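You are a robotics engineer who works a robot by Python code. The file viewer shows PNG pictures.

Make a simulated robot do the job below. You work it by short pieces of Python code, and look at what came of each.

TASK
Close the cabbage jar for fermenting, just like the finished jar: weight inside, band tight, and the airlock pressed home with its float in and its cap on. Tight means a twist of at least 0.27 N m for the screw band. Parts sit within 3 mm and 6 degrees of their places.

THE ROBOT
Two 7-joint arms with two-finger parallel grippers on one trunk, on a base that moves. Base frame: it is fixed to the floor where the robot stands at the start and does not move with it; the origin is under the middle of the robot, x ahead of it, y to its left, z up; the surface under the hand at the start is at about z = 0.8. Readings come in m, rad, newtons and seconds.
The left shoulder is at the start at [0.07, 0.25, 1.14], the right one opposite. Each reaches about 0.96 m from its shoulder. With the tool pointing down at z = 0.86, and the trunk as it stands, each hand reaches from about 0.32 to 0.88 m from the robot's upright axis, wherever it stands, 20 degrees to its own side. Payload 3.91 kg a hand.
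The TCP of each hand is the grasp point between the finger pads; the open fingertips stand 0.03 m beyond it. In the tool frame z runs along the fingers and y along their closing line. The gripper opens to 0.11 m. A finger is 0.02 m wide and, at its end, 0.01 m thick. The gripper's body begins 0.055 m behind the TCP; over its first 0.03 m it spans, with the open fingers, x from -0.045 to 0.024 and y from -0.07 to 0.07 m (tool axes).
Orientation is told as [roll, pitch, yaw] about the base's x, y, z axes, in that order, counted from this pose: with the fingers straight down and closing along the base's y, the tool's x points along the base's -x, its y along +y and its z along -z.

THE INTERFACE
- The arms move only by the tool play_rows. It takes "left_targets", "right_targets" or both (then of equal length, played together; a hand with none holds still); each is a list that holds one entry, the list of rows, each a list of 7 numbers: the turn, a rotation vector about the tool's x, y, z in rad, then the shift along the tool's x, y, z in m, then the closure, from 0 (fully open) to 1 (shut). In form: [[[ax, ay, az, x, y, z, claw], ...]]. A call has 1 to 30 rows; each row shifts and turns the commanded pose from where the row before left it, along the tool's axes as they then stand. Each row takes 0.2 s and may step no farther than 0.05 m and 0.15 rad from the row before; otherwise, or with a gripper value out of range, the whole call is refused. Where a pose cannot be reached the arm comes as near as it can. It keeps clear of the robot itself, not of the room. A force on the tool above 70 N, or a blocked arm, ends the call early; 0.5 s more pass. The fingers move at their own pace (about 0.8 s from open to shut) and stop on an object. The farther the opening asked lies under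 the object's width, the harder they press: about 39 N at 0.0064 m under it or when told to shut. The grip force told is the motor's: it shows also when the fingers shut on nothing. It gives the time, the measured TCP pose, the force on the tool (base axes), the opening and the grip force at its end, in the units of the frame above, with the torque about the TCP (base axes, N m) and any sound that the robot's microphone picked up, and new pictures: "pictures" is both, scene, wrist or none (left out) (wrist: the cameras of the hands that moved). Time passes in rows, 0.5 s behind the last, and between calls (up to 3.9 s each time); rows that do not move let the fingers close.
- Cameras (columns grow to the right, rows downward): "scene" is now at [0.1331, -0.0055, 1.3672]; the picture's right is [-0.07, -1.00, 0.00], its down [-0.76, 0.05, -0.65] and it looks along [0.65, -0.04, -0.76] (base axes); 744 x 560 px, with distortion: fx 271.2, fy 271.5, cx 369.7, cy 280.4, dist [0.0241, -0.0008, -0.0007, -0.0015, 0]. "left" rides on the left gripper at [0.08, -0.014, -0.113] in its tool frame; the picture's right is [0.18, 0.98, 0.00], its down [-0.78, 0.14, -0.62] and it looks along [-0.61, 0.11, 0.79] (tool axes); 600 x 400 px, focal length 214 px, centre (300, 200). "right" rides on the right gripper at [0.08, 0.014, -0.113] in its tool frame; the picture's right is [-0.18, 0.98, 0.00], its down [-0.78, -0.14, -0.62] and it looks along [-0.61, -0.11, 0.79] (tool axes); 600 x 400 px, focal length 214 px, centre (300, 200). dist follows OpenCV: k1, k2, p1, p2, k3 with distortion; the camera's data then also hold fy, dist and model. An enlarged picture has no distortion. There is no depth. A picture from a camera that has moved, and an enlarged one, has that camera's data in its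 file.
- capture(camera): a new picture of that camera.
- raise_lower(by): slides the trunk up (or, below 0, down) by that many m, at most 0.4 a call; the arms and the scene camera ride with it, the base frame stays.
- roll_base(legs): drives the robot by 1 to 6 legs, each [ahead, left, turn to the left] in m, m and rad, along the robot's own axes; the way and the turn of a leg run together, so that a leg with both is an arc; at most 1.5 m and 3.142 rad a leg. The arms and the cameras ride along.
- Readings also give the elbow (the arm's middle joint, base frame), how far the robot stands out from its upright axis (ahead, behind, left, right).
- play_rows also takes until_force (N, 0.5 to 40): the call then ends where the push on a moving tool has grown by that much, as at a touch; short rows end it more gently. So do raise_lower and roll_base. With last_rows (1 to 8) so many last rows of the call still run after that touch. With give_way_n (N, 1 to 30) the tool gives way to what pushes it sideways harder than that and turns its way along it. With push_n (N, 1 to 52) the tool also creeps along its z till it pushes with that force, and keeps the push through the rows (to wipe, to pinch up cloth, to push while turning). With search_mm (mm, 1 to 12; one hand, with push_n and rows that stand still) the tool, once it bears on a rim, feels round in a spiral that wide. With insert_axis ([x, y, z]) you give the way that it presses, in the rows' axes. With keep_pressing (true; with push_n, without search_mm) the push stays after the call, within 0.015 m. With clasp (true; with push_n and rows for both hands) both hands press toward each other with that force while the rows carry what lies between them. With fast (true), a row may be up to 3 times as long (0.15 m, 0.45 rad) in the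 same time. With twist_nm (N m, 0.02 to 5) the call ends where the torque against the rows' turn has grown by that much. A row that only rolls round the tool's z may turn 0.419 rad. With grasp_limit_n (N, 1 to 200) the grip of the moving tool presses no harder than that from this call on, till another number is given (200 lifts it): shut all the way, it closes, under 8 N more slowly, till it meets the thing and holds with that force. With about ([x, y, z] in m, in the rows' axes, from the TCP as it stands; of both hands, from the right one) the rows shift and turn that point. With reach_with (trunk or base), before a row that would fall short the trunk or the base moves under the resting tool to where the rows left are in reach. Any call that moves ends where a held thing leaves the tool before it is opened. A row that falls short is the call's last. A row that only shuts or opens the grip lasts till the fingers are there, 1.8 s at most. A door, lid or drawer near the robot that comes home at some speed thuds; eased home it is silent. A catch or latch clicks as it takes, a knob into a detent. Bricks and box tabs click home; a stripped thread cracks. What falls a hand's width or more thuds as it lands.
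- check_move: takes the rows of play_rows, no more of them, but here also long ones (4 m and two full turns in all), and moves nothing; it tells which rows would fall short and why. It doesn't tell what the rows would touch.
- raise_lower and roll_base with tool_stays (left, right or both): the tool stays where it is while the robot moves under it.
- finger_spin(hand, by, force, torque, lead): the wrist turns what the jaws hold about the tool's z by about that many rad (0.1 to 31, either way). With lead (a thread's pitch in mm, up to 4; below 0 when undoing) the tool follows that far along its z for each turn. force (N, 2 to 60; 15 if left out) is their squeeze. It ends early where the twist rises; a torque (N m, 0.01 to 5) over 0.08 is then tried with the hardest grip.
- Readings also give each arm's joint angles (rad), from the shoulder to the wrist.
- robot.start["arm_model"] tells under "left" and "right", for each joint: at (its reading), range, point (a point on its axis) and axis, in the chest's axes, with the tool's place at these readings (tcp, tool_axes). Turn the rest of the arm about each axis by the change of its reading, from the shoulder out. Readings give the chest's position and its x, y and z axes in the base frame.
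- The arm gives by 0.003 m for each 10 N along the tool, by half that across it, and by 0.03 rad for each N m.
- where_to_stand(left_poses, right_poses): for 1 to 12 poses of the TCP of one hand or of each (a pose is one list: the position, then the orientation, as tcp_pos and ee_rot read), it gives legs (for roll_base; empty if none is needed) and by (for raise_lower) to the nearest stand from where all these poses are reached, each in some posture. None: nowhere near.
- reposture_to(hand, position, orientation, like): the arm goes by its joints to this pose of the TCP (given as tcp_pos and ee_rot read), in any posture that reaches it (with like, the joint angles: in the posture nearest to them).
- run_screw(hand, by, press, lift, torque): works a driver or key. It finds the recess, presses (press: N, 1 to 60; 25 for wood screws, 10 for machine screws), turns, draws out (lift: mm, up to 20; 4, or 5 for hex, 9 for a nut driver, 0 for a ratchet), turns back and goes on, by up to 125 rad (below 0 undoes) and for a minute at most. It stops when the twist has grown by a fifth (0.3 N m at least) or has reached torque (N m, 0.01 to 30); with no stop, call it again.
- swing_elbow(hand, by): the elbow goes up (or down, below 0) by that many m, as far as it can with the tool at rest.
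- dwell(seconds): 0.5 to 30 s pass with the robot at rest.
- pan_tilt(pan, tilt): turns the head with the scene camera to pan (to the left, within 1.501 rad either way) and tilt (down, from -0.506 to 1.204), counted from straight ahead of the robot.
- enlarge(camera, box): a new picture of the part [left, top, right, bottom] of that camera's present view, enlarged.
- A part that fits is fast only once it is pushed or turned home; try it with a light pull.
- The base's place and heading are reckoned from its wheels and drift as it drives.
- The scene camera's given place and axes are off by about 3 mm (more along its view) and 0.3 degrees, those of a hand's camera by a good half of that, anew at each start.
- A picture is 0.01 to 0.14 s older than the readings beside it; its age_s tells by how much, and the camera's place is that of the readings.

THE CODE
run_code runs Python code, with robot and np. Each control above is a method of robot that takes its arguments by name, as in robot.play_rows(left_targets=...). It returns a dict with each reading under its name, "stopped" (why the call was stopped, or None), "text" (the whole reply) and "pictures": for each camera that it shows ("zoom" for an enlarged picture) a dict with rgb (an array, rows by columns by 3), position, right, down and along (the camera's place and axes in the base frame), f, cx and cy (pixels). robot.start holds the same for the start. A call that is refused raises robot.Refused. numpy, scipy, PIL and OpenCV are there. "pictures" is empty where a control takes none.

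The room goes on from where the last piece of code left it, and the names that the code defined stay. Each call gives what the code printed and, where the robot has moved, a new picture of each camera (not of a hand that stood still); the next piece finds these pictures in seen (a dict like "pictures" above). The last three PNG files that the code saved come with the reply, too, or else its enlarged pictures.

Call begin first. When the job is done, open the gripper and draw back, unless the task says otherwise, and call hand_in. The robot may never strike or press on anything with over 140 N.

Request:
begin()

```text
The code runs in /workdir/runs/start0.
clock: 0.0
left_tcp_pos: [0.6438, 0.2287, 1.149]
left_ee_rot: [-0.001, 0.001, 0.002]
left_wrist_force: [-0.2, -0.3, 0.3]
left_wrist_torque: [-0.03, -0.01, -0.03]
left_finger_gap: 0.11
left_grip_force: 0.2
left_joint angles: [1.677, 0.62, -1.196, 1.449, 1.607, -2.012, 0.855]
left_elbow: [0.405, 0.467, 1.1798]
right_tcp_pos: [0.4555, -0.2067, 1.1853]
right_ee_rot: [0.0, 0.003, -0.001]
right_wrist_force: [1.1, -0.9, -0.2]
right_wrist_torque: [0.01, 0.01, 0.0]
right_finger_gap: 0.1099
right_grip_force: 0.1
right_joint angles: [1.794, 0.798, -1.157, 1.997, -1.161, 2.011, -1.815]
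right_elbow: [0.3527, -0.525, 1.2091]
trunk travel left (down, up): [-0.575, 0.365]
robot x, y, heading: [0.0017, -0.0002, -0.0]
stands out: [0.701, 0.29, 0.551, 0.603]
chest position: [0.0048, 0.0005, 1.1396]
chest axes: [[1.0, 0.0, -0.0041], [0.0, 1.0, 0.0001], [0.0041, -0.0001, 1.0]]
head pan, tilt: [-0.068, 0.86]
at 0 s; pictures: scene, right, left
```

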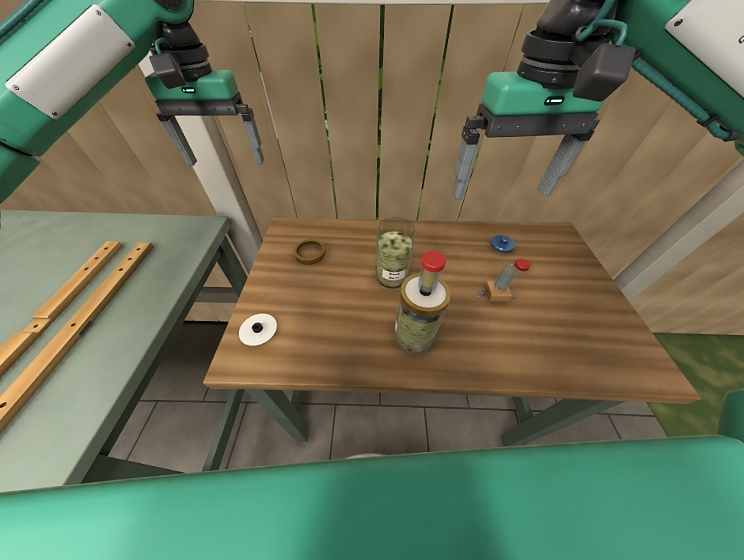

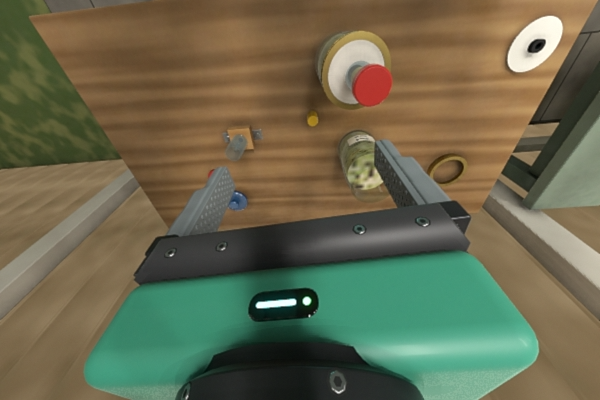

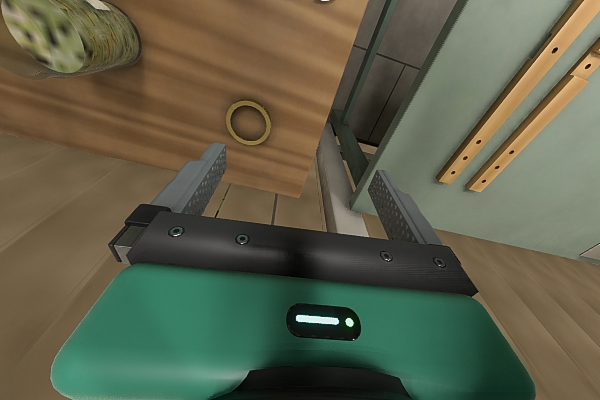

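```python
from PIL import Image
import cv2
def save(p,name):
    Image.fromarray(np.asarray(p['rgb']).astype(np.uint8)).save(name)
def zoom(cam,box,name):
    r=robot.enlarge(camera=cam,box=box); p=r['pictures']['zoom']; save(p,name); return p
print(robot.start.keys())
z1=zoom('scene',[350,200,480,360],'a.png')
z2=zoom('scene',[460,220,560,320],'b.png')
z3=zoom('scene',[220,225,350,360],'c.png')
print({k:v for k,v in z1.items() if k!='rgb'}, z1['rgb'].shape)
print({k:v for k,v in robot.start['pictures']['scene'].items() if k!='rgb'})
print(robot.start['arm_model'])
```

```text
dict_keys(['stopped', 'text', 'clock', 'left_tcp_pos', 'left_ee_rot', 'left_wrist_force', 'left_wrist_torque', 'left_finger_gap', 'left_grip_force', 'left_joint angles', 'left_elbow', 'right_tcp_pos', 'right_ee_rot', 'right_wrist_force', 'right_wrist_torque', 'right_finger_gap', 'right_grip_force', 'right_joint angles', 'right_elbow', 'trunk travel left (down, up)', 'robot x, y, heading', 'stands out', 'chest position', 'chest axes', 'head pan, tilt', 'pictures', 'arm_model'])
{'position': array([ 0.1331, -0.0055,  1.3672]), 'right': array([-6.790e-02, -9.977e-01,  2.000e-04]), 'down': array([-0.7591,  0.0516, -0.6489]), 'along': array([ 0.6474, -0.0442, -0.7609]), 'f': 959.9, 'cx': 211.9, 'cy': 283.2, 'age_s': 0.016} (564, 744, 3)
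{'position': array([ 0.1331, -0.0055,  1.3672]), 'right': array([-6.790e-02, -9.977e-01,  2.000e-04]), 'down': array([-0.7591,  0.0516, -0.6489]), 'along': array([ 0.6474, -0.0442, -0.7609]), 'f': 271.2, 'cx': 369.7, 'cy': 280.4, 'fy': 271.5, 'dist': array([ 0.0241, -0.0008, -0.0007, -0.0015,  0.    ]), 'model': 'radial', 'age_s': 0.016}
{'left': {'at': [1.67744, 0.61889, -1.1959, 1.4488, 1.60658, -2.01219, 0.85521], 'range': [[-1.15192, 2.96706], [-0.40143, 2.56563], [-2.56563, 2.56563], [0.03491, 2.51327], [-2.86234, 2.86234], [-2.00713, 2.00713], [-3.00197, 3.00197]], 'point': [[0.0653, 0.1745, 0.0006], [0.0653, 0.2501, 0.0006], [0.1625, 0.3197, 0.0114], [0.3991, 0.467, 0.045], [0.4839, 0.3997, 0.0969], [0.6325, 0.2282, 0.2054], [0.6329, 0.2282, 0.1504]], 'axis': [[0.0, -1.0, 0.0001], [-0.1105, 0.0001, 0.9939], [-0.8095, -0.5802, -0.0899], [0.314, -0.2983, -0.9013], [-0.5909, 0.6817, -0.4315], [-0.7539, -0.6569, -0.0054], [-0.0072, 0.0, 1.0]], 'slides': [False, False, False, False, False, False, False], 'tcp': [0.6339, 0.2282, 0.0154], 'tool_axes': [[-1.0, -0.0011, -0.0072], [-0.0011, 1.0, 0.0], [0.0072, 0.0, -1.0]]}, 'right': {'at': [1.7949, 0.79709, -1.15628, 1.99735, -1.16012, 2.00992, -1.81532], 'range': [[-1.15192, 2.96706], [-0.40143, 2.56563], [-2.56563, 2.56563], [0.03491, 2.51327], [-2.86234, 2.86234], [-2.00713, 2.00713], [-3.00197, 3.00197]], 'point': [[0.0653, -0.1743, 0.0006], [0.0653, -0.2499, 0.0006], [0.147, -0.3357, 0.0196], [0.3485, -0.5232, 0.0747], [0.391, -0.4269, 0.1325], [0.4454, -0.2059, 0.2398], [0.4458, -0.206, 0.1848]], 'axis': [[0.0, -1.0, 0.0001], [0.2262, -0.0001, -0.9741], [0.6807, -0.7153, 0.1582], [-0.4877, -0.2813, 0.8265], [0.216, 0.8783, 0.4265], [-0.9702, 0.2421, -0.0071], [0.0073, -0.0003, -1.0]], 'slides': [False, False, False, False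, False, False, False], 'tcp': [0.4468, -0.206, 0.0498], 'tool_axes': [[-1.0, 0.0, -0.0073], [0.0, 1.0, -0.0003], [0.0073, -0.0003, -1.0]]}}
at 0 s; pictures: a.png, b.png, c.png
```

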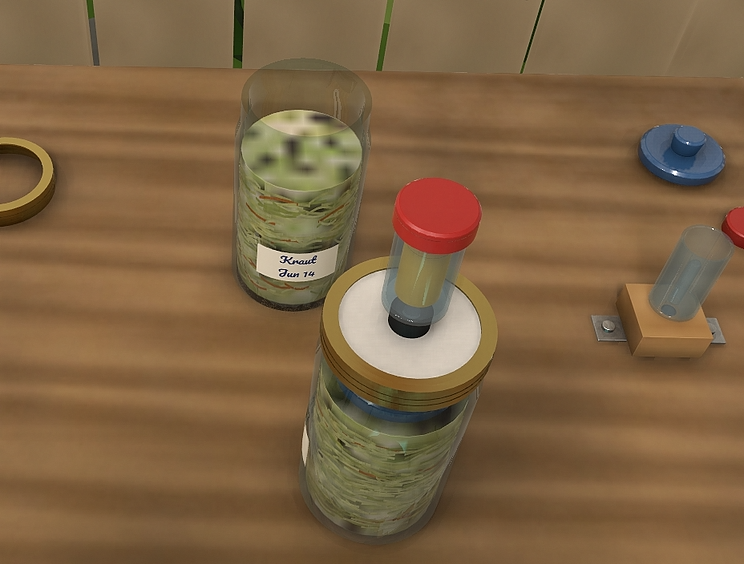

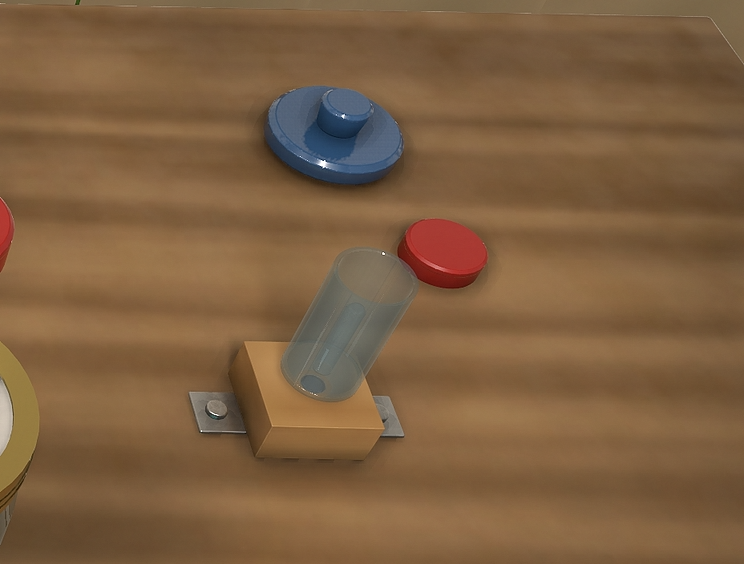

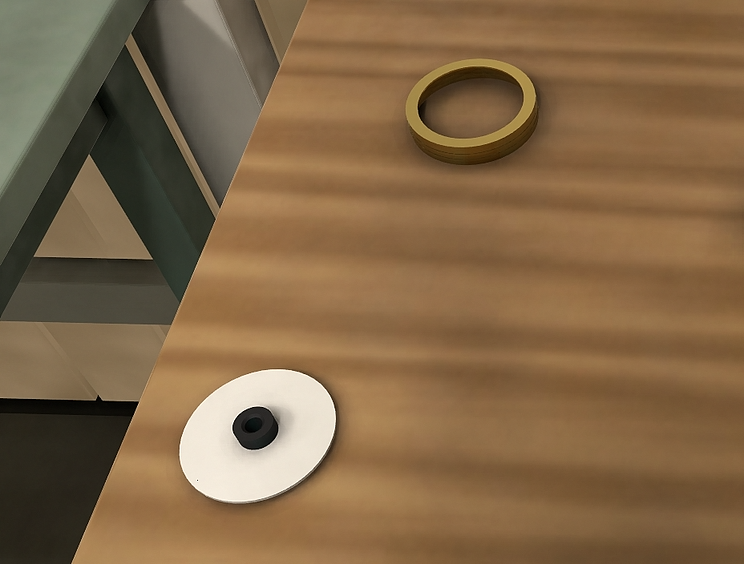

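```python
from scipy.spatial.transform import Rotation as Rot
np.set_printoptions(precision=4,suppress=True)
R0=np.diag([-1.,1,-1])
def Rof(e): return Rot.from_euler('xyz',e).as_matrix()@R0
def eof(R): return Rot.from_matrix(R@R0.T).as_euler('xyz')
S={k:v for k,v in robot.start.items()}
def upd(r):
    for k,v in r.items():
        if k!='pictures': S[k]=v
    return r
def ray(p,u,v):
    if 'dist' in p:
        K=np.array([[p['f'],0,p['cx']],[0,p.get('fy',p['f']),p['cy']],[0,0,1]])
        x,y=cv2.undistortPoints(np.array([[[u,v]]],float),K,np.array(p['dist'],float))[0,0]
    else:
        x,y=(u-p['cx'])/p['f'],(v-p['cy'])/p['f']
    d=np.array(p['right'])*x+np.array(p['down'])*y+np.array(p['along'])
    return np.array(p['position']),d/np.linalg.norm(d)
def onz(p,u,v,z):
    o,d=ray(p,u,v); return o+d*(z-o[2])/d[2]
def proj(p,X):
    X=np.atleast_2d(X)-np.array(p['position'])
    c=np.stack([X@np.array(p['right']),X@np.array(p['down']),X@np.array(p['along'])],1)
    if 'dist' in p:
        K=np.array([[p['f'],0,p['cx']],[0,p.get('fy',p['f']),p['cy']],[0,0,1]])
        return cv2.projectPoints(c,np.zeros(3),np.zeros(3),K,np.array(p['dist'],float))[0][:,0]
    return np.stack([c[:,0]/c[:,2]*p['f']+p['cx'],c[:,1]/c[:,2]*p['f']+p['cy']],1)
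def tri(*obs):
    A=np.zeros((3,3));b=np.zeros(3);rs=[]
    for p,u,v in obs:
        o,d=ray(p,u,v);M=np.eye(3)-np.outer(d,d);A+=M;b+=M@o;rs.append((o,M))
    X=np.linalg.solve(A,b)
    return X,[round(float(np.linalg.norm(M@(X-o))),4) for o,M in rs]
z4=zoom('right',[290,20,420,120],'a.png')
z5=zoom('right',[190,100,330,220],'b.png')
z6=zoom('right',[320,115,480,215],'c.png')
for z in (z4,z5,z6): print({k:v for k,v in z.items() if k!='rgb'}, z['rgb'].shape)
```

```text
{'position': array([ 0.3768, -0.1921,  1.2985]), 'right': array([0.1787, 0.9839, 0.0008]), 'down': array([ 0.7762, -0.1414,  0.6145]), 'along': array([ 0.6047, -0.1092, -0.789 ]), 'f': 857.1, 'cx': 80.0, 'cy': 720.0, 'age_s': 0.026} (400, 600, 3)
{'position': array([ 0.3768, -0.1921,  1.2985]), 'right': array([0.1787, 0.9839, 0.0008]), 'down': array([ 0.7762, -0.1414,  0.6145]), 'along': array([ 0.6047, -0.1092, -0.789 ]), 'f': 714.3, 'cx': 433.3, 'cy': 333.3, 'age_s': 0.026} (400, 600, 3)
{'position': array([ 0.3768, -0.1921,  1.2985]), 'right': array([0.1787, 0.9839, 0.0008]), 'down': array([ 0.7762, -0.1414,  0.6145]), 'along': array([ 0.6047, -0.1092, -0.789 ]), 'f': 803.5, 'cx': -75.0, 'cy': 331.2, 'age_s': 0.026} (400, 600, 3)
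at 0 s; pictures: a.png, b.png, c.png
```

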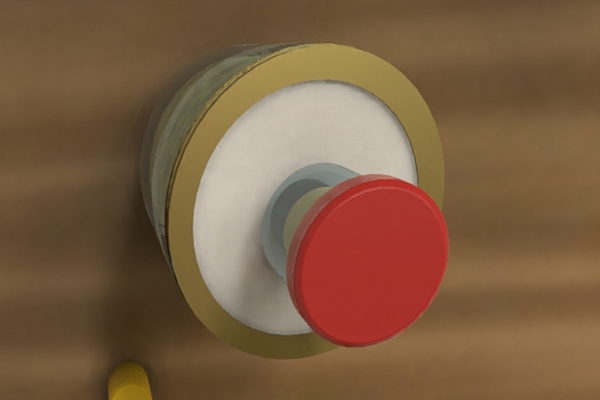

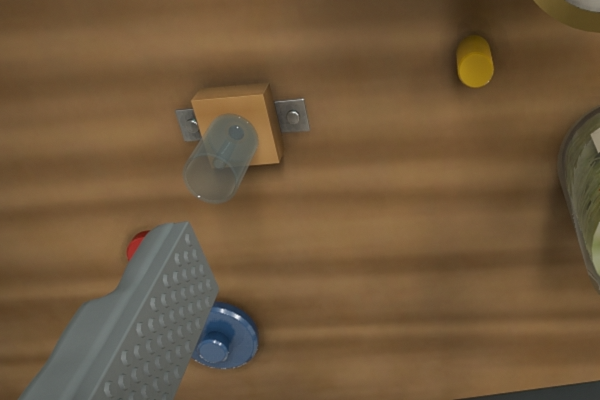

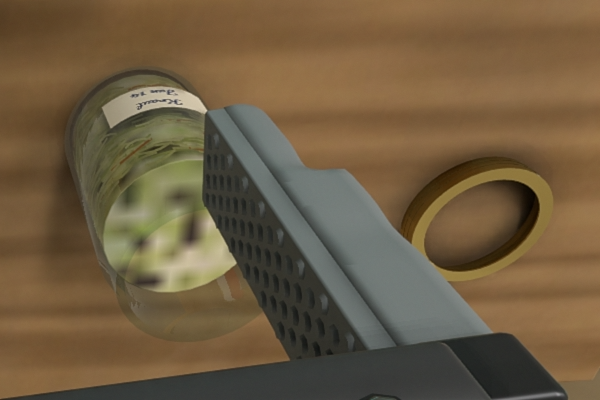

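```python
sc=robot.start['pictures']['scene']; rw=robot.start['pictures']['right']; lw=robot.start['pictures']['left']
print('fin cap top',tri((z1,437,206),(z4,372,263)))
print('weight knob top',tri((z2,347,103),(z5,213,351)))
print('bolt',tri((z2,216,408),(z5,293,117)))
print('airlock top',tri((z2,376,275),(z5,211,176)))
print('band top',tri((z3,471,102),(z6,482,223),(lw,248,124)))
print('grommet top',tri((z3,254,424),(rw,537,46)))
print('jar top',tri((z1,307,98),(z6,190,272)))
print('cabbage top',tri((z1,302,150),(z6,178,225)))
print('fin band top',tri((z1,408,324),(z4,307,201)))
for z in (0.8,0.82,0.84): print('float',onz(z5,478,68,z))
print('cap',onz(z2,446,248,0.81))
```

```text
fin cap top (array([ 0.4307, -0.1276,  1.0619]), [0.0008, 0.0008])
weight knob top (array([ 0.7046, -0.4333,  0.8515]), [0.0011, 0.0011])
bolt (array([ 0.5412, -0.3205,  0.8181]), [0.0007, 0.0007])
airlock top (array([ 0.5345, -0.3539,  0.9114]), [0.0011, 0.0011])
band top (array([0.7245, 0.1332, 0.8206]), [0.004, 0.0044, 0.0023])
grommet top (array([0.4729, 0.2284, 0.8227]), [0.0022, 0.0022])
jar top (array([ 0.6164, -0.1017,  0.9734]), [0.0033, 0.0033])
cabbage top (array([ 0.6111, -0.0995,  0.9359]), [0.0016, 0.0016])
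fin band top (array([ 0.4272, -0.1266,  0.9807]), [0.0008, 0.0008])
float [ 0.5373 -0.1897  0.8   ]
float [ 0.5309 -0.1898  0.82  ]
float [ 0.5245 -0.1899  0.84  ]
cap [ 0.6387 -0.4752  0.81  ]
at 0 s; pictures: none, as the robot has not moved
```

```python
CL={'left':0.0,'right':0.0}
def pose(h): return np.array(S[h+'_tcp_pos'],float),Rof(S[h+'_ee_rot'])
def mkrows(p0,Ra,p1,Rb,claw,step=0.03,astep=0.12,n=None,ease=False):
    rv=Rot.from_matrix(Ra.T@Rb).as_rotvec()
    if n is None: n=int(max(1,np.ceil(np.linalg.norm(p1-p0)/step),np.ceil(np.linalg.norm(rv)/astep)))
    rows=[];R=Ra.copy()
    for i in range(n):
        rows.append([*(rv/n),*(R.T@((p1-p0)/n)),claw]); R=R@Rot.from_rotvec(rv/n).as_matrix()
    return [[float(x) for x in r] for r in rows]
def st(h,r=None):
    print(h,'p',np.array(S[h+'_tcp_pos']),'e',np.array(S[h+'_ee_rot']),'F',S[h+'_wrist_force'],'T',S[h+'_wrist_torque'],'gap',S[h+'_finger_gap'],'gf',S[h+'_grip_force'],'stop:',S['stopped'])
def play(h,rows,**kw):
    r=None
    for i in range(0,len(rows),30):
        r=upd(robot.play_rows(**{h+'_targets':[rows[i:i+30]]},**kw))
        if r['stopped']: break
    return r
def goto(h,p=None,e=None,R=None,claw=None,step=0.03,astep=0.12,hold=0,quiet=False,**kw):
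    p0,Ra=pose(h)
    if claw is not None: CL[h]=claw
    p1=p0 if p is None else np.array(p,float)
    Rb=R if R is not None else (Ra if e is None else Rof(e))
    rows=mkrows(p0,Ra,p1,Rb,CL[h],step,astep)+[[0]*6+[CL[h]]]*hold
    r=play(h,rows,**kw)
    if not quiet or r['stopped']: st(h)
    return r
def chk(h,*wps):
    p0,Ra=pose(h);rows=[]
    for p,e in wps:
        Rb=Rof(e) if np.ndim(e)==1 else e
        p=np.array(p,float)
        rows+=mkrows(p0,Ra,p,Rb,CL[h],0.15,0.45); p0,Ra=p,Rb
    r=robot.check_move(**{h+'_targets':[rows]}); print(r['text']); return r
def cap(c): return robot.capture(camera=c)['pictures'][c]
chk('right',([0.52,-0.15,1.19],[0,0,0]))
r=goto('right',[0.50,-0.17,1.185],[0,0,0.3])
print(r['text'])
```

```text
every row is in reach
right p [ 0.5017 -0.1702  1.1859] e [-0.002 -0.002  0.3  ] F [0.5, -0.1, 0.8] T [0.03, -0.01, -0.03] gap 0.1099 gf 0.0 stop: None
clock: 1.6
left_tcp_pos: [0.6442, 0.229, 1.149]
left_ee_rot: [-0.001, 0.001, 0.002]
left_wrist_force: [-0.7, -0.4, -0.8]
left_wrist_torque: [0.0, 0.02, 0.0]
left_finger_gap: 0.11
left_grip_force: 0.0
left_joint angles: [1.679, 0.618, -1.196, 1.445, 1.607, -2.014, 0.853]
left_elbow: [0.4048, 0.4639, 1.1846]
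right_tcp_pos: [0.5017, -0.1702, 1.1859]
right_ee_rot: [-0.002, -0.002, 0.3]
right_wrist_force: [0.5, -0.1, 0.8]
right_wrist_torque: [0.03, -0.01, -0.03]
right_finger_gap: 0.1099
right_grip_force: 0.0
right_joint angles: [1.908, 0.7, -1.344, 1.857, -1.187, 1.909, -2.19]
right_elbow: [0.3692, -0.4915, 1.2455]
right joints allow a turn about the tool's z of: [5.76, -0.698]
trunk travel left (down, up): [-0.575, 0.365]
robot x, y, heading: [0.0017, -0.0002, -0.0]
stands out: [0.702, 0.29, 0.551, 0.569]
chest position: [0.0072, -0.0004, 1.139]
chest axes: [[1.0, 0.0, -0.0043], [0.0, 1.0, -0.0001], [0.0043, 0.0001, 1.0]]
head pan, tilt: [-0.068, 0.86]
at 2 s; pictures: scene, right
```

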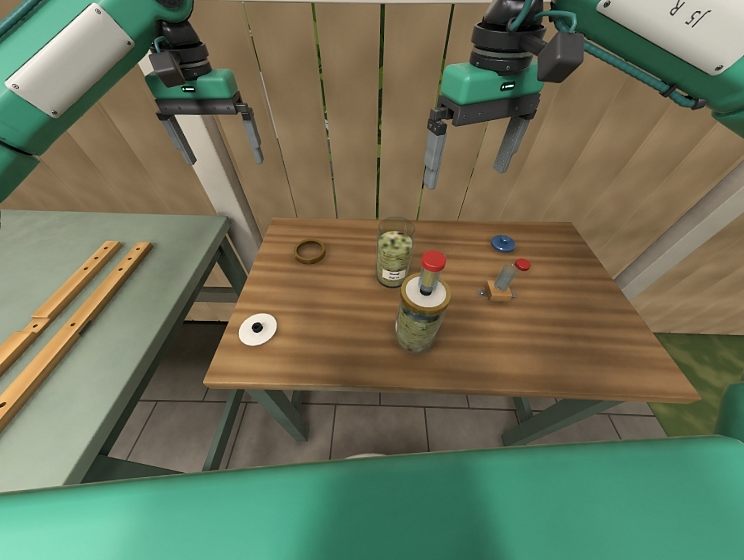

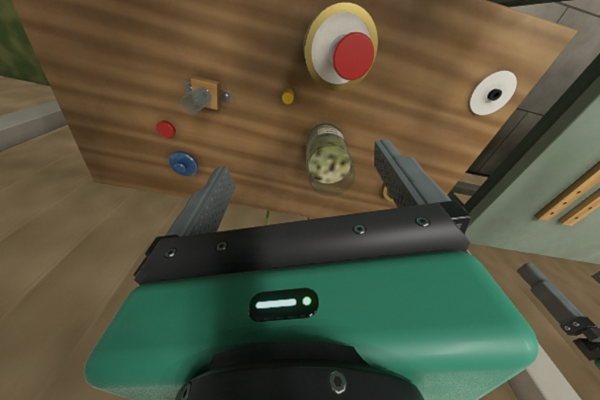

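```python
def zat(cam,X,rad,name=None,minw=100):
    p=cap(cam); u,v=proj(p,X)[0]
    d=(np.array(X)-p['position'])@p['along']
    w=max(2*rad*p['f']/d*1.5,minw if cam!='scene' else 124); H,W=p['rgb'].shape[:2]
    h=w*H/W
    l=min(max(u-w/2,0),W-w); t=min(max(v-h/2,0),H-h)
    z=robot.enlarge(camera=cam,box=[int(l),int(t),int(l+w),int(t+h)])['pictures']['zoom']
    if name: save(z,name)
    return z
def sheet(ims,name,cols=2):
    ims=[np.asarray(i['rgb'] if isinstance(i,dict) else i).astype(np.uint8) for i in ims]
    H=max(i.shape[0] for i in ims);W=max(i.shape[1] for i in ims)
    rows=int(np.ceil(len(ims)/cols));o=np.zeros((rows*H,cols*W,3),np.uint8)
    for k,i in enumerate(ims): o[(k//cols)*H:(k//cols)*H+i.shape[0],(k%cols)*W:(k%cols)*W+i.shape[1]]=i
    Image.fromarray(o).save(name)
V={}
def addv(k,z): V.setdefault(k,[]).append(z)
goto('right',[0.60,-0.11,1.12],[0,0,0])
addv('jar',zat('right',[0.614,-0.10,0.96],0.07,'a.png'))
addv('float',zat('right',[0.53,-0.19,0.83],0.03,'b.png'))
save(cap('right'),'c.png')
```

```text
right p [ 0.5987 -0.1096  1.1206] e [-0.002 -0.004  0.006] F [0.1, -0.2, 0.0] T [-0.01, 0.02, 0.0] gap 0.1099 gf 0.1 stop: None
at 3 s; pictures: scene, right, a.png, b.png, c.png
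```

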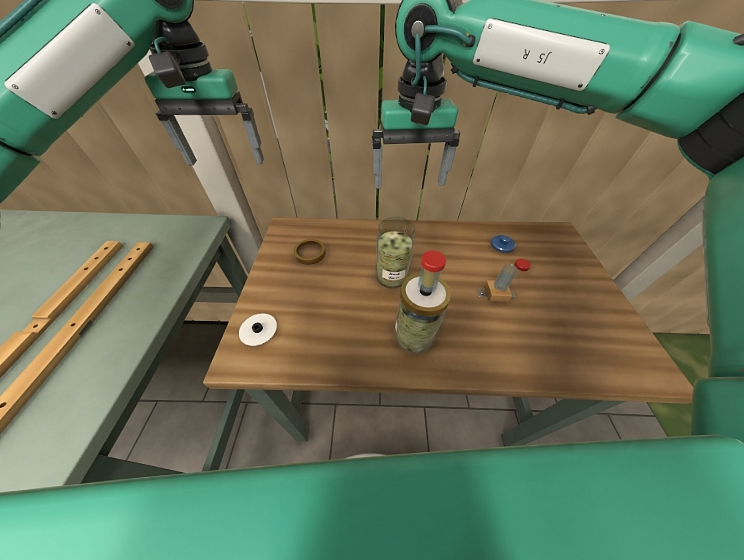

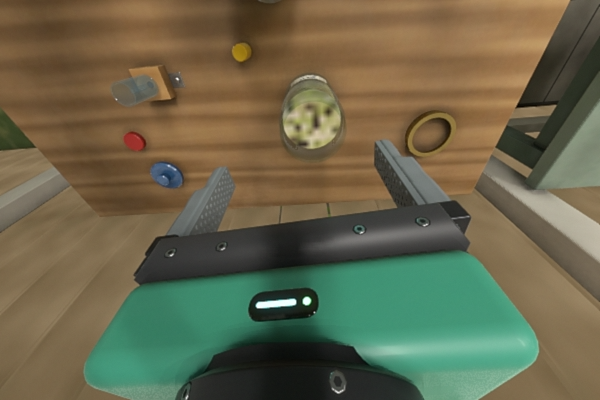

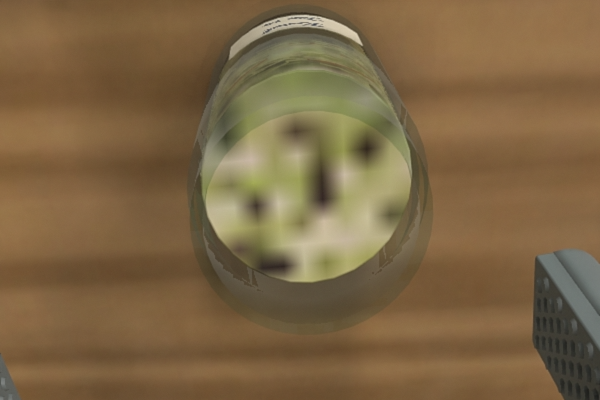

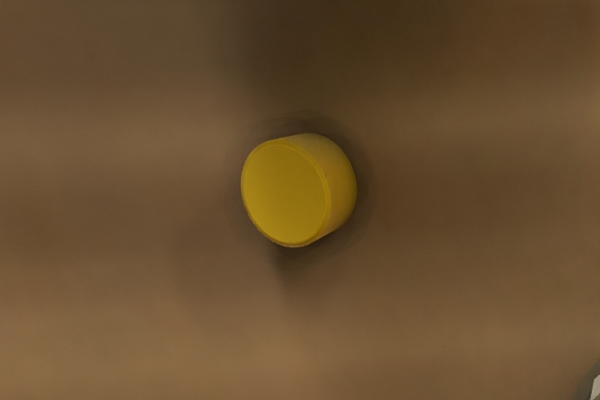

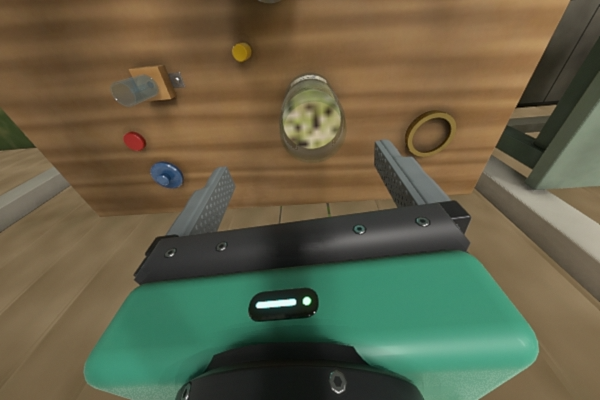

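```python
r=goto('right',[0.60,-0.11,1.12],[0,0,-1.2])
print(r['text'].split('joints allow')[1][:80])
a=zat('right',[0.614,-0.10,0.96],0.05); addv('jar',a)
b=zat('right',[0.53,-0.19,0.83],0.03); addv('float',b)
r=goto('right',[0.62,-0.10,1.12],[0,0,0.75])
c=zat('right',[0.614,-0.10,0.96],0.05); addv('jar',c)
d=zat('right',[0.53,-0.19,0.83],0.03); addv('float',d)
e=zat('scene',[0.614,-0.10,0.92],0.05,'b.png'); addv('jar',e)
sheet([a,b,c,d],'a.png')
```

```text
right p [ 0.599  -0.1101  1.1178] e [-0.001  0.    -1.203] F [-0.9, -0.3, 0.1] T [0.0, -0.01, 0.01] gap 0.1099 gf 0.1 stop: None
 a turn about the tool's z of: [4.189, -2.094]
trunk travel left (down, up): [-0
right p [ 0.6198 -0.0999  1.1206] e [0.003 0.005 0.75 ] F [-0.3, 0.0, 0.8] T [-0.02, 0.03, -0.02] gap 0.1099 gf 0.1 stop: None
at 10 s; pictures: scene, right, b.png, a.png
```

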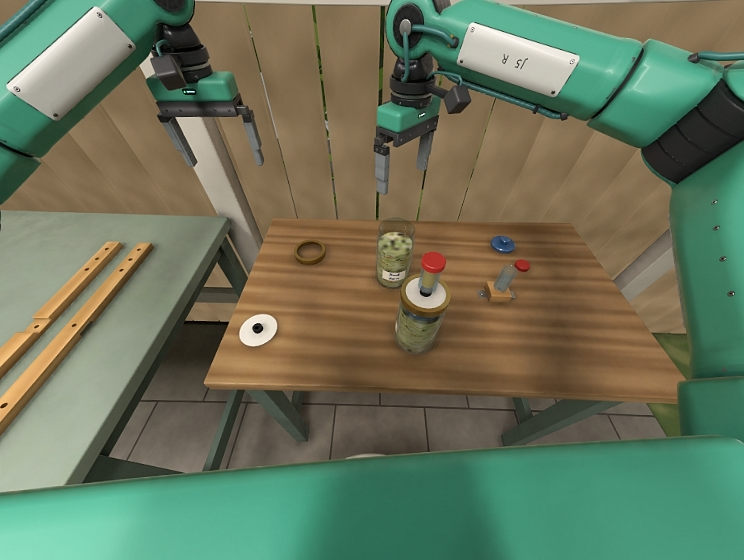

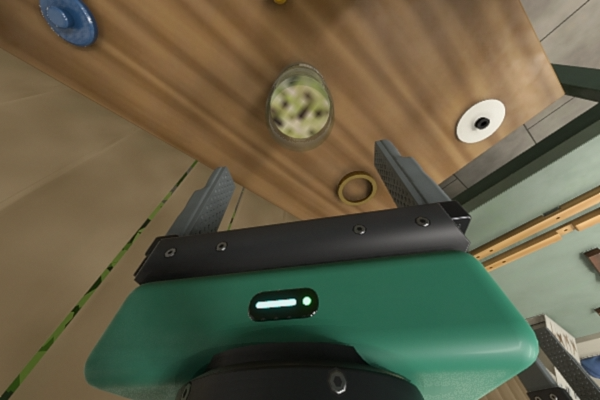

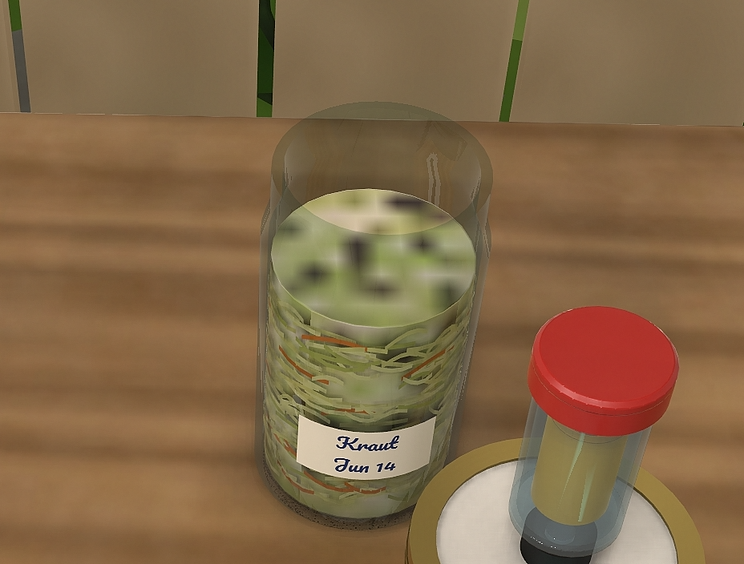

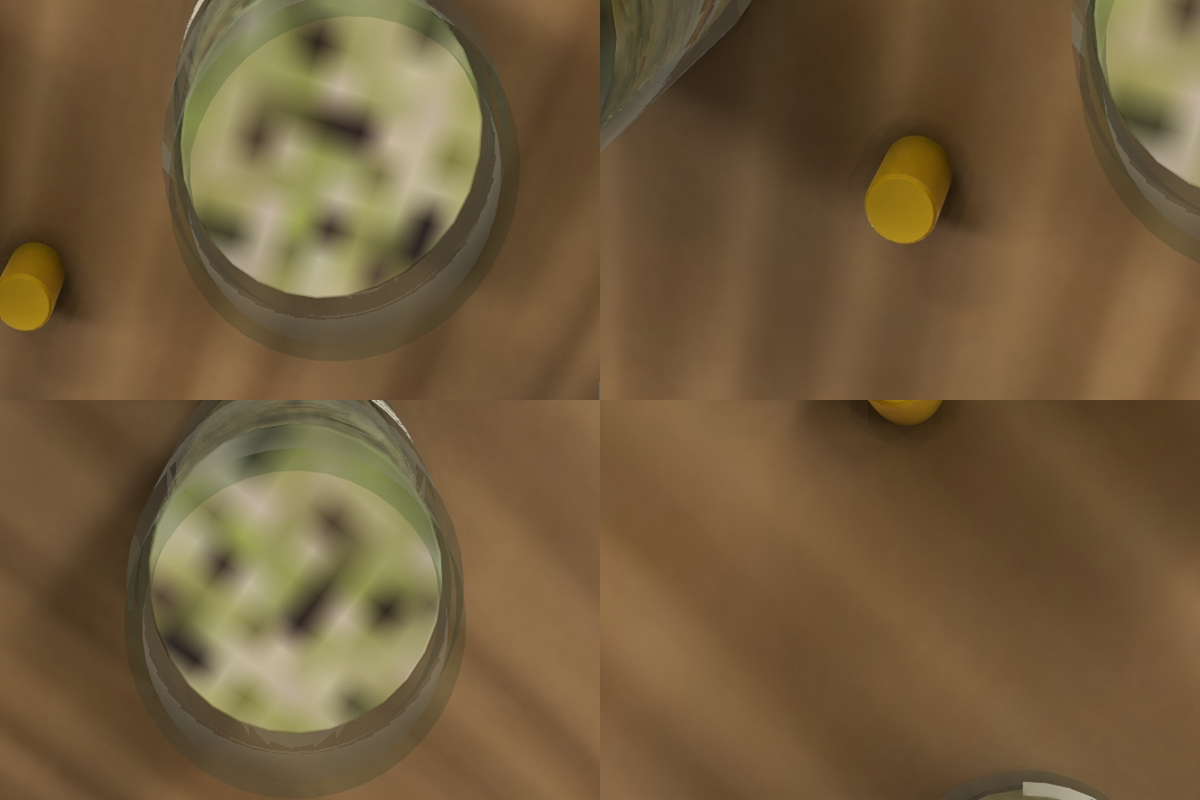

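```python
from scipy.optimize import least_squares
from scipy.ndimage import map_coordinates, gaussian_filter
def circ(c,r,n=120,a0=0,a1=2*np.pi):
    t=np.linspace(a0,a1,n,endpoint=False); return np.array(c)+r*np.stack([np.cos(t),np.sin(t),0*t],1)
def fitpts(obs,x0,fixz=None,fixr=None):
    def un(x):
        return x[0],x[1],(x[2] if fixz is None else fixz),(x[3] if fixr is None else fixr)
    def res(x):
        cx,cy,z,r=un(x);o=[]
        for p,pts in obs:
            for u,v in pts:
                P=onz(p,u,v,z); o.append(np.hypot(P[0]-cx,P[1]-cy)-r)
        return np.array(o)*1000
    s=least_squares(res,x0,loss='soft_l1',f_scale=0.3,x_scale=1e-3)
    return np.array(un(s.x)),float(np.sqrt(np.mean(s.fun**2)))
def edgepts(p,c,r,k=6,n=90,thr=2.0,sig=1.2):
    im=np.stack([gaussian_filter(np.asarray(p['rgb'])[...,i].astype(float),sig) for i in range(3)],-1)
    P=proj(p,circ(c,r,n));T=np.roll(P,-1,0)-np.roll(P,1,0);N=np.stack([T[:,1],-T[:,0]],1);N/=np.linalg.norm(N,axis=1)[:,None]
    s=np.arange(-k,k+.01,0.25);out=[]
    H,W=im.shape[:2]
    for q,nn in zip(P,N):
        if not(k<q[0]<W-k and k<q[1]<H-k): continue
        L=q+s[:,None]*nn
        pr=np.stack([map_coordinates(im[...,i],[L[:,1],L[:,0]],order=1) for i in range(3)],1)
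        g=np.linalg.norm(np.gradient(pr,0.25,axis=0),axis=1);j=g.argmax()
        if g[j]>thr and 0<j<len(s)-1: out.append(L[j])
    return out
def refine(views,x,ks=(8,4,3),fixz=None,fixr=None,**kw):
    x=np.array(x,float)
    for k in ks:
        obs=[(p,edgepts(p,x[:3],x[3],k,**kw)) for p in views]
        x,e=fitpts(obs,x,fixz,fixr)
    return x,e
def over(p,*cs):
    im=np.ascontiguousarray(np.asarray(p['rgb']).astype(np.uint8)).copy()
    cols=[(255,0,255),(0,255,255),(0,0,255),(255,255,0),(255,0,0)]
    for i,x in enumerate(cs):
        for q in proj(p,circ(x[:3],x[3],60)):
            if np.all(np.abs(q)<5000): cv2.circle(im,(int(round(q[0])),int(round(q[1]))),1,cols[i%5],-1)
    return im
J=V['jar']
cab,e=fitpts([(J[0],[(307,282),(202,190),(411,190),(300,69)]),(J[1],[(320,297),(482,130),(183,140)]),(J[2],[(298,332),(151,170),(441,180),(296,23)]),(J[3],[(272,255),(476,262),(373,188),(375,326)])],[0.614,-0.1,0.93,0.037]);print(cab,e)
rin,e=fitpts([(J[0],[(305,110),(207,180),(240,130)]),(J[1],[(340,16),(190,165),(230,67)]),(J[2],[(298,71),(200,106),(400,112)]),(J[3],[(284,175),(480,180),(385,120),(380,234)])],[0.614,-0.1,0.97,0.037]);print(rin,e)
rout,e=fitpts([(J[0],[(315,333),(433,210),(189,200)]),(J[1],[(335,360),(520,170)]),(J[2],[(296,398),(466,225),(126,215)]),(J[3],[(272,172),(492,180),(385,101)])],[0.614,-0.1,0.97,0.04]);print(rout,e)
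cab2,e=refine(J[:3],cab,ks=(4,3));print(cab2,e)
sheet([over(p,cab,rin,rout) for p in J],'a.png')
```

```text
[ 0.6192 -0.0986  0.931   0.0399] 2.1223061503037433
[ 0.618  -0.0988  0.9716  0.0364] 2.2380748696679107
[ 0.6186 -0.0989  0.9761  0.0411] 2.3936511033445935
[ 0.6204 -0.0982  0.9245  0.0408] 0.4300383511274129
at 10 s; pictures: a.png
```

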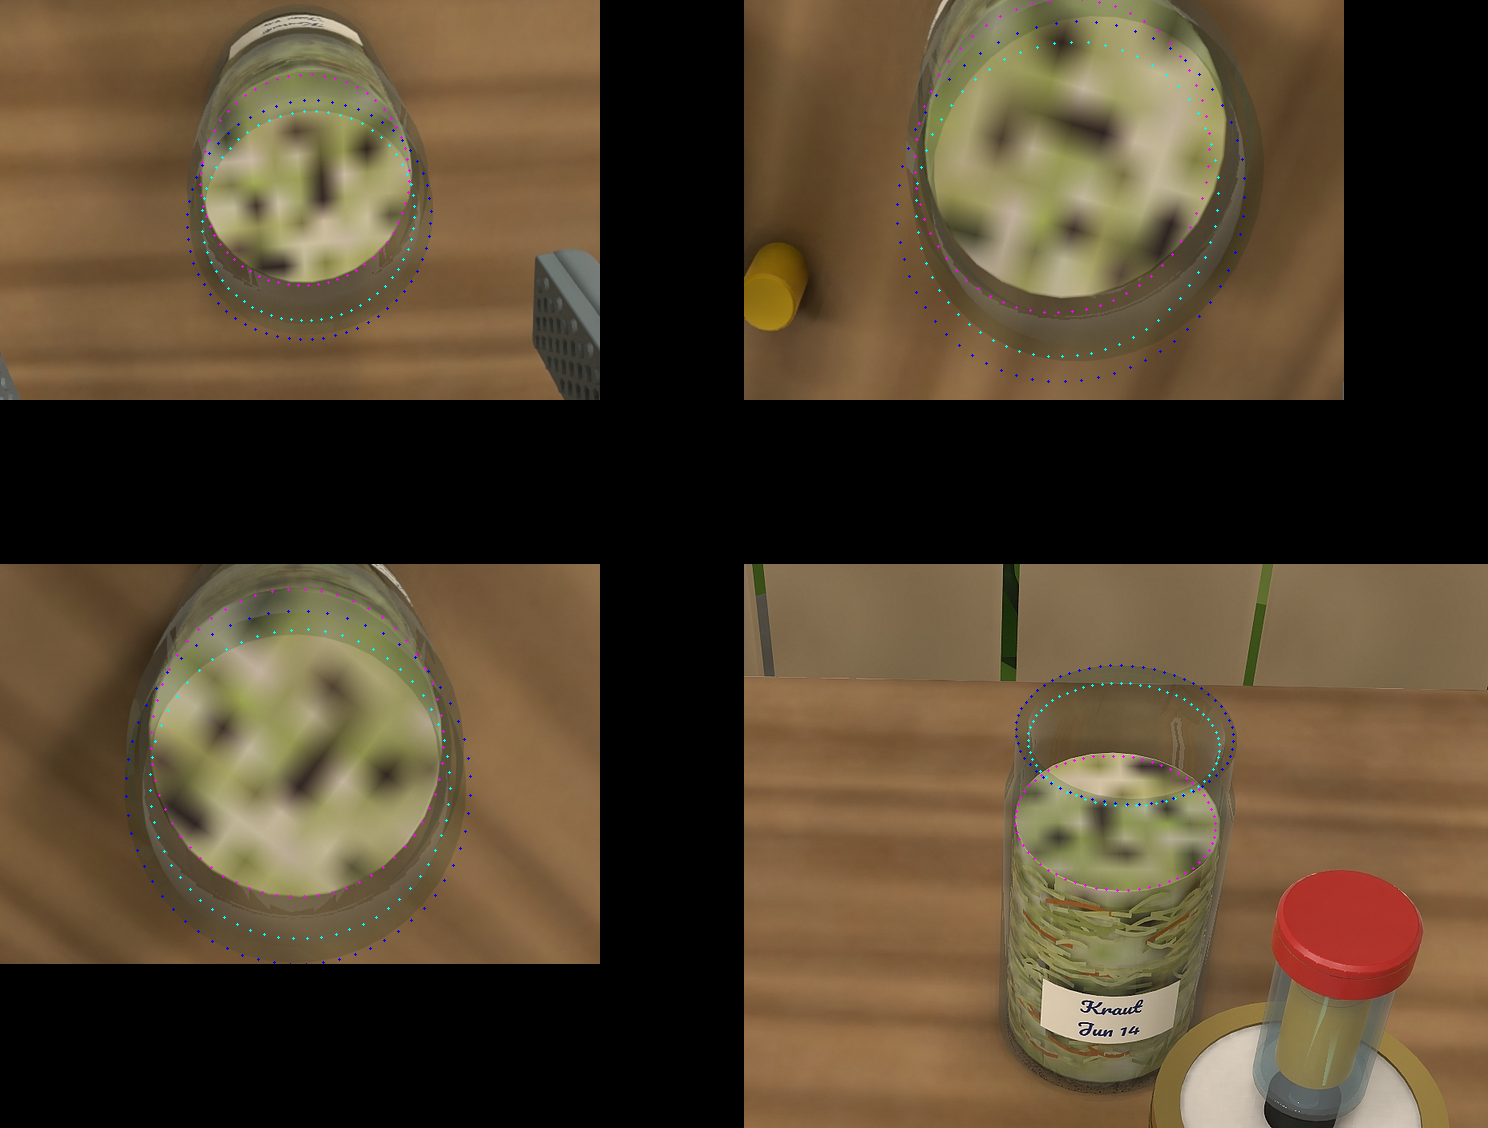

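```python
man=[[(307,282),(202,190),(411,190),(300,69)],[(320,297),(482,130),(183,140)],[(298,332),(151,170),(441,180),(296,23)],[(272,255),(476,262),(373,188),(375,326)]]
for p,m in zip(J,man):
    x,e=fitpts([(p,m)],cab,fixz=0.93); x,e=refine([p],x,ks=(4,3),fixz=0.93); print(x,e,p['position'],p['age_s'])
for i in range(3):
    r=upd(robot.dwell(seconds=0.5)); st('right')
    c=zat('right',[0.614,-0.10,0.96],0.05); print(c['position'],c['along'],refine([c],[0.6192,-0.0986,0.93,0.04],fixz=0.93))
print(r['text'])
```

```text
[ 0.6178 -0.0978  0.93    0.0403] 0.30329087614022693 [ 0.5181 -0.0958  1.2336] 0.022
[ 0.6215 -0.0932  0.93    0.0404] 0.2079567151381538 [ 0.5839 -0.0289  1.2333] 0.026
[ 0.6194 -0.099   0.93    0.0401] 0.19881133115979313 [ 0.5525 -0.143   1.2341] 0.025
[ 0.6212 -0.0998  0.93    0.0411] 0.4286047853378018 [ 0.1337 -0.0048  1.3694] 0.049
right p [ 0.6199 -0.1001  1.1205] e [0.003 0.005 0.747] F [0.3, 0.7, 0.1] T [0.0, 0.05, 0.01] gap 0.1099 gf 0.1 stop: None
[ 0.5526 -0.1431  1.2341] [ 0.513   0.3312 -0.7919] (array([ 0.6195, -0.0991,  0.93  ,  0.0401]), 0.20613326668307347)
right p [ 0.6199 -0.1001  1.1206] e [0.003 0.005 0.747] F [-0.4, -1.1, 0.1] T [-0.02, 0.01, 0.01] gap 0.1099 gf 0.1 stop: None
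[ 0.5526 -0.1431  1.2341] [ 0.5131  0.3311 -0.7918] (array([ 0.6195, -0.0991,  0.93  ,  0.0401]), 0.19724265455840925)
right p [ 0.6199 -0.1001  1.1206] e [0.003 0.005 0.747] F [-0.7, 0.3, -0.1] T [0.0, 0.0, -0.01] gap 0.1099 gf 0.0 stop: None
[ 0.5526 -0.1431  1.2341] [ 0.5132  0.3311 -0.7918] (array([ 0.6195, -0.0991,  0.93  ,  0.0401]), 0.19583297707588068)
clock: 11.5
left_tcp_pos: [0.645, 0.2284, 1.1497]
left_ee_rot: [-0.001, 0.001, 0.002]
left_wrist_force: [0.7, -0.3, -0.4]
left_mean force: [-0.06, -0.1, 0.24]
left_wrist_torque: [0.0, 0.03, 0.01]
left_finger_gap: 0.11
left_grip_force: 0.0
left_joint angles: [1.674, 0.62, -1.197, 1.452, 1.606, -2.011, 0.857]
left_elbow: [0.4038, 0.4685, 1.1851]
right_tcp_pos: [0.6199, -0.1001, 1.1206]
right_ee_rot: [0.003, 0.005, 0.747]
right_wrist_force: [-0.7, 0.3, -0.1]
right_mean force: [0.11, -0.5, 0.03]
right_wrist_torque: [0.0, 0.0, -0.01]
right_finger_gap: 0.1099
right_grip_force: 0.0
right_joint angles: [1.852, 0.457, -1.534, 1.497, -1.326, 1.749, -2.822]
right_elbow: [0.4259, -0.4108, 1.2439]
trunk travel left (down, up): [-0.575, 0.365]
robot x, y, heading: [0.0017, -0.0002, -0.0]
stands out: [0.701, 0.29, 0.552, 0.481]
chest position: [0.0053, 0.0001, 1.1421]
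chest axes: [[1.0, 0.0, -0.0046], [0.0, 1.0, -0.0004], [0.0046, 0.0004, 1.0]]
head pan, tilt: [-0.068, 0.86]
at 12 s; pictures: scene, 033_zoom.png, 036_zoom.png, 039_zoom.png
```

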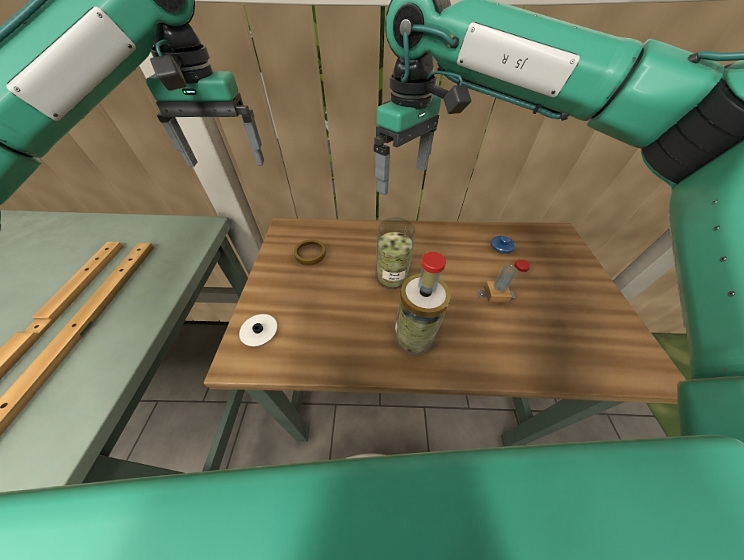

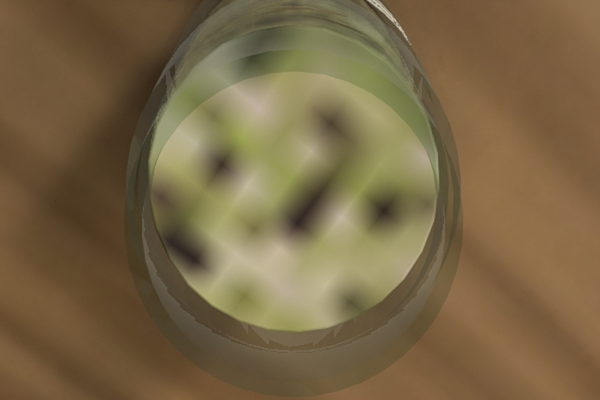

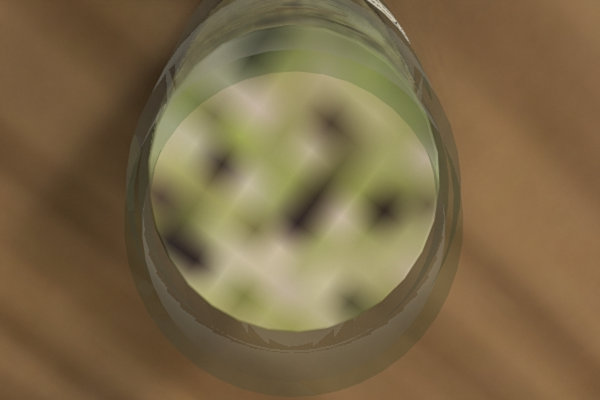

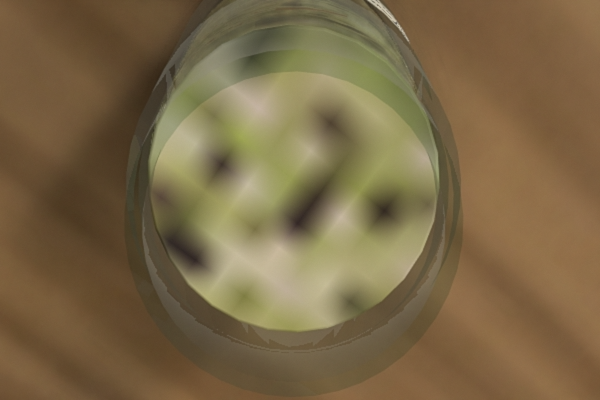

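```python
JC=np.array([0.620,-0.097])
cal=[J[0],J[1],J[2]]
for yaw,z,back in [(0.4,1.06,0.0),(-0.4,1.04,-0.02),(-0.8,1.09,-0.04),(-1.2,1.04,0.0),(-1.6,1.12,0.03),(-2.0,1.05,-0.02),(-2.4,1.10,0.0),(-2.8,1.05,0.0),(-3.1,1.12,-0.03)]:
    p=[JC[0]-back*np.cos(yaw),JC[1]-back*np.sin(yaw),z]
    r=goto('right',p,[0,0,yaw],hold=2)
    zz=zat('right',[*JC,0.95],0.05); cal.append(zz)
sheet([cv2.resize(np.asarray(c['rgb']),(400,267)) for c in cal[3:]],'a.png',3)
```

```text
right p [ 0.62   -0.0952  1.0612] e [ 0.004 -0.002  0.403] F [0.1, -0.6, 0.4] T [-0.01, -0.01, 0.0] gap 0.1099 gf 0.1 stop: None
right p [ 0.6396 -0.1055  1.0395] e [-0.003  0.001 -0.399] F [1.5, 0.4, 0.1] T [-0.01, 0.0, -0.02] gap 0.1099 gf 0.0 stop: None
right p [ 0.6475 -0.126   1.0896] e [ 0.003  0.002 -0.807] F [0.7, 0.5, 0.4] T [0.0, 0.01, 0.02] gap 0.1099 gf 0.0 stop: None
right p [ 0.6193 -0.096   1.0394] e [-0.001 -0.004 -1.195] F [0.4, -0.2, 0.1] T [0.02, -0.02, 0.01] gap 0.1099 gf 0.0 stop: None
right p [ 0.6201 -0.0671  1.1204] e [-0.001  0.001 -1.603] F [-0.7, -0.2, -1.0] T [0.01, -0.01, -0.02] gap 0.1099 gf 0.1 stop: None
right p [ 0.6126 -0.1148  1.052 ] e [ 0.001  0.004 -1.997] F [-0.5, -0.9, 0.9] T [-0.02, 0.01, 0.02] gap 0.1099 gf 0.0 stop: None
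right p [ 0.6203 -0.0977  1.0981] e [-0.002 -0.002 -2.396] F [0.1, -0.2, -1.0] T [0.0, 0.01, -0.02] gap 0.1099 gf 0.0 stop: None
right p [ 0.6196 -0.0977  1.0495] e [ 0.006  0.004 -2.809] F [0.2, -1.0, -0.3] T [-0.02, 0.03, -0.01] gap 0.1099 gf 0.1 stop: None
right p [ 0.5889 -0.0977  1.12  ] e [-0.004 -0.005 -3.097] F [-0.3, -0.3, 0.5] T [0.0, -0.04, -0.01] gap 0.1099 gf 0.1 stop: None
at 24 s; pictures: scene, right, a.png
```

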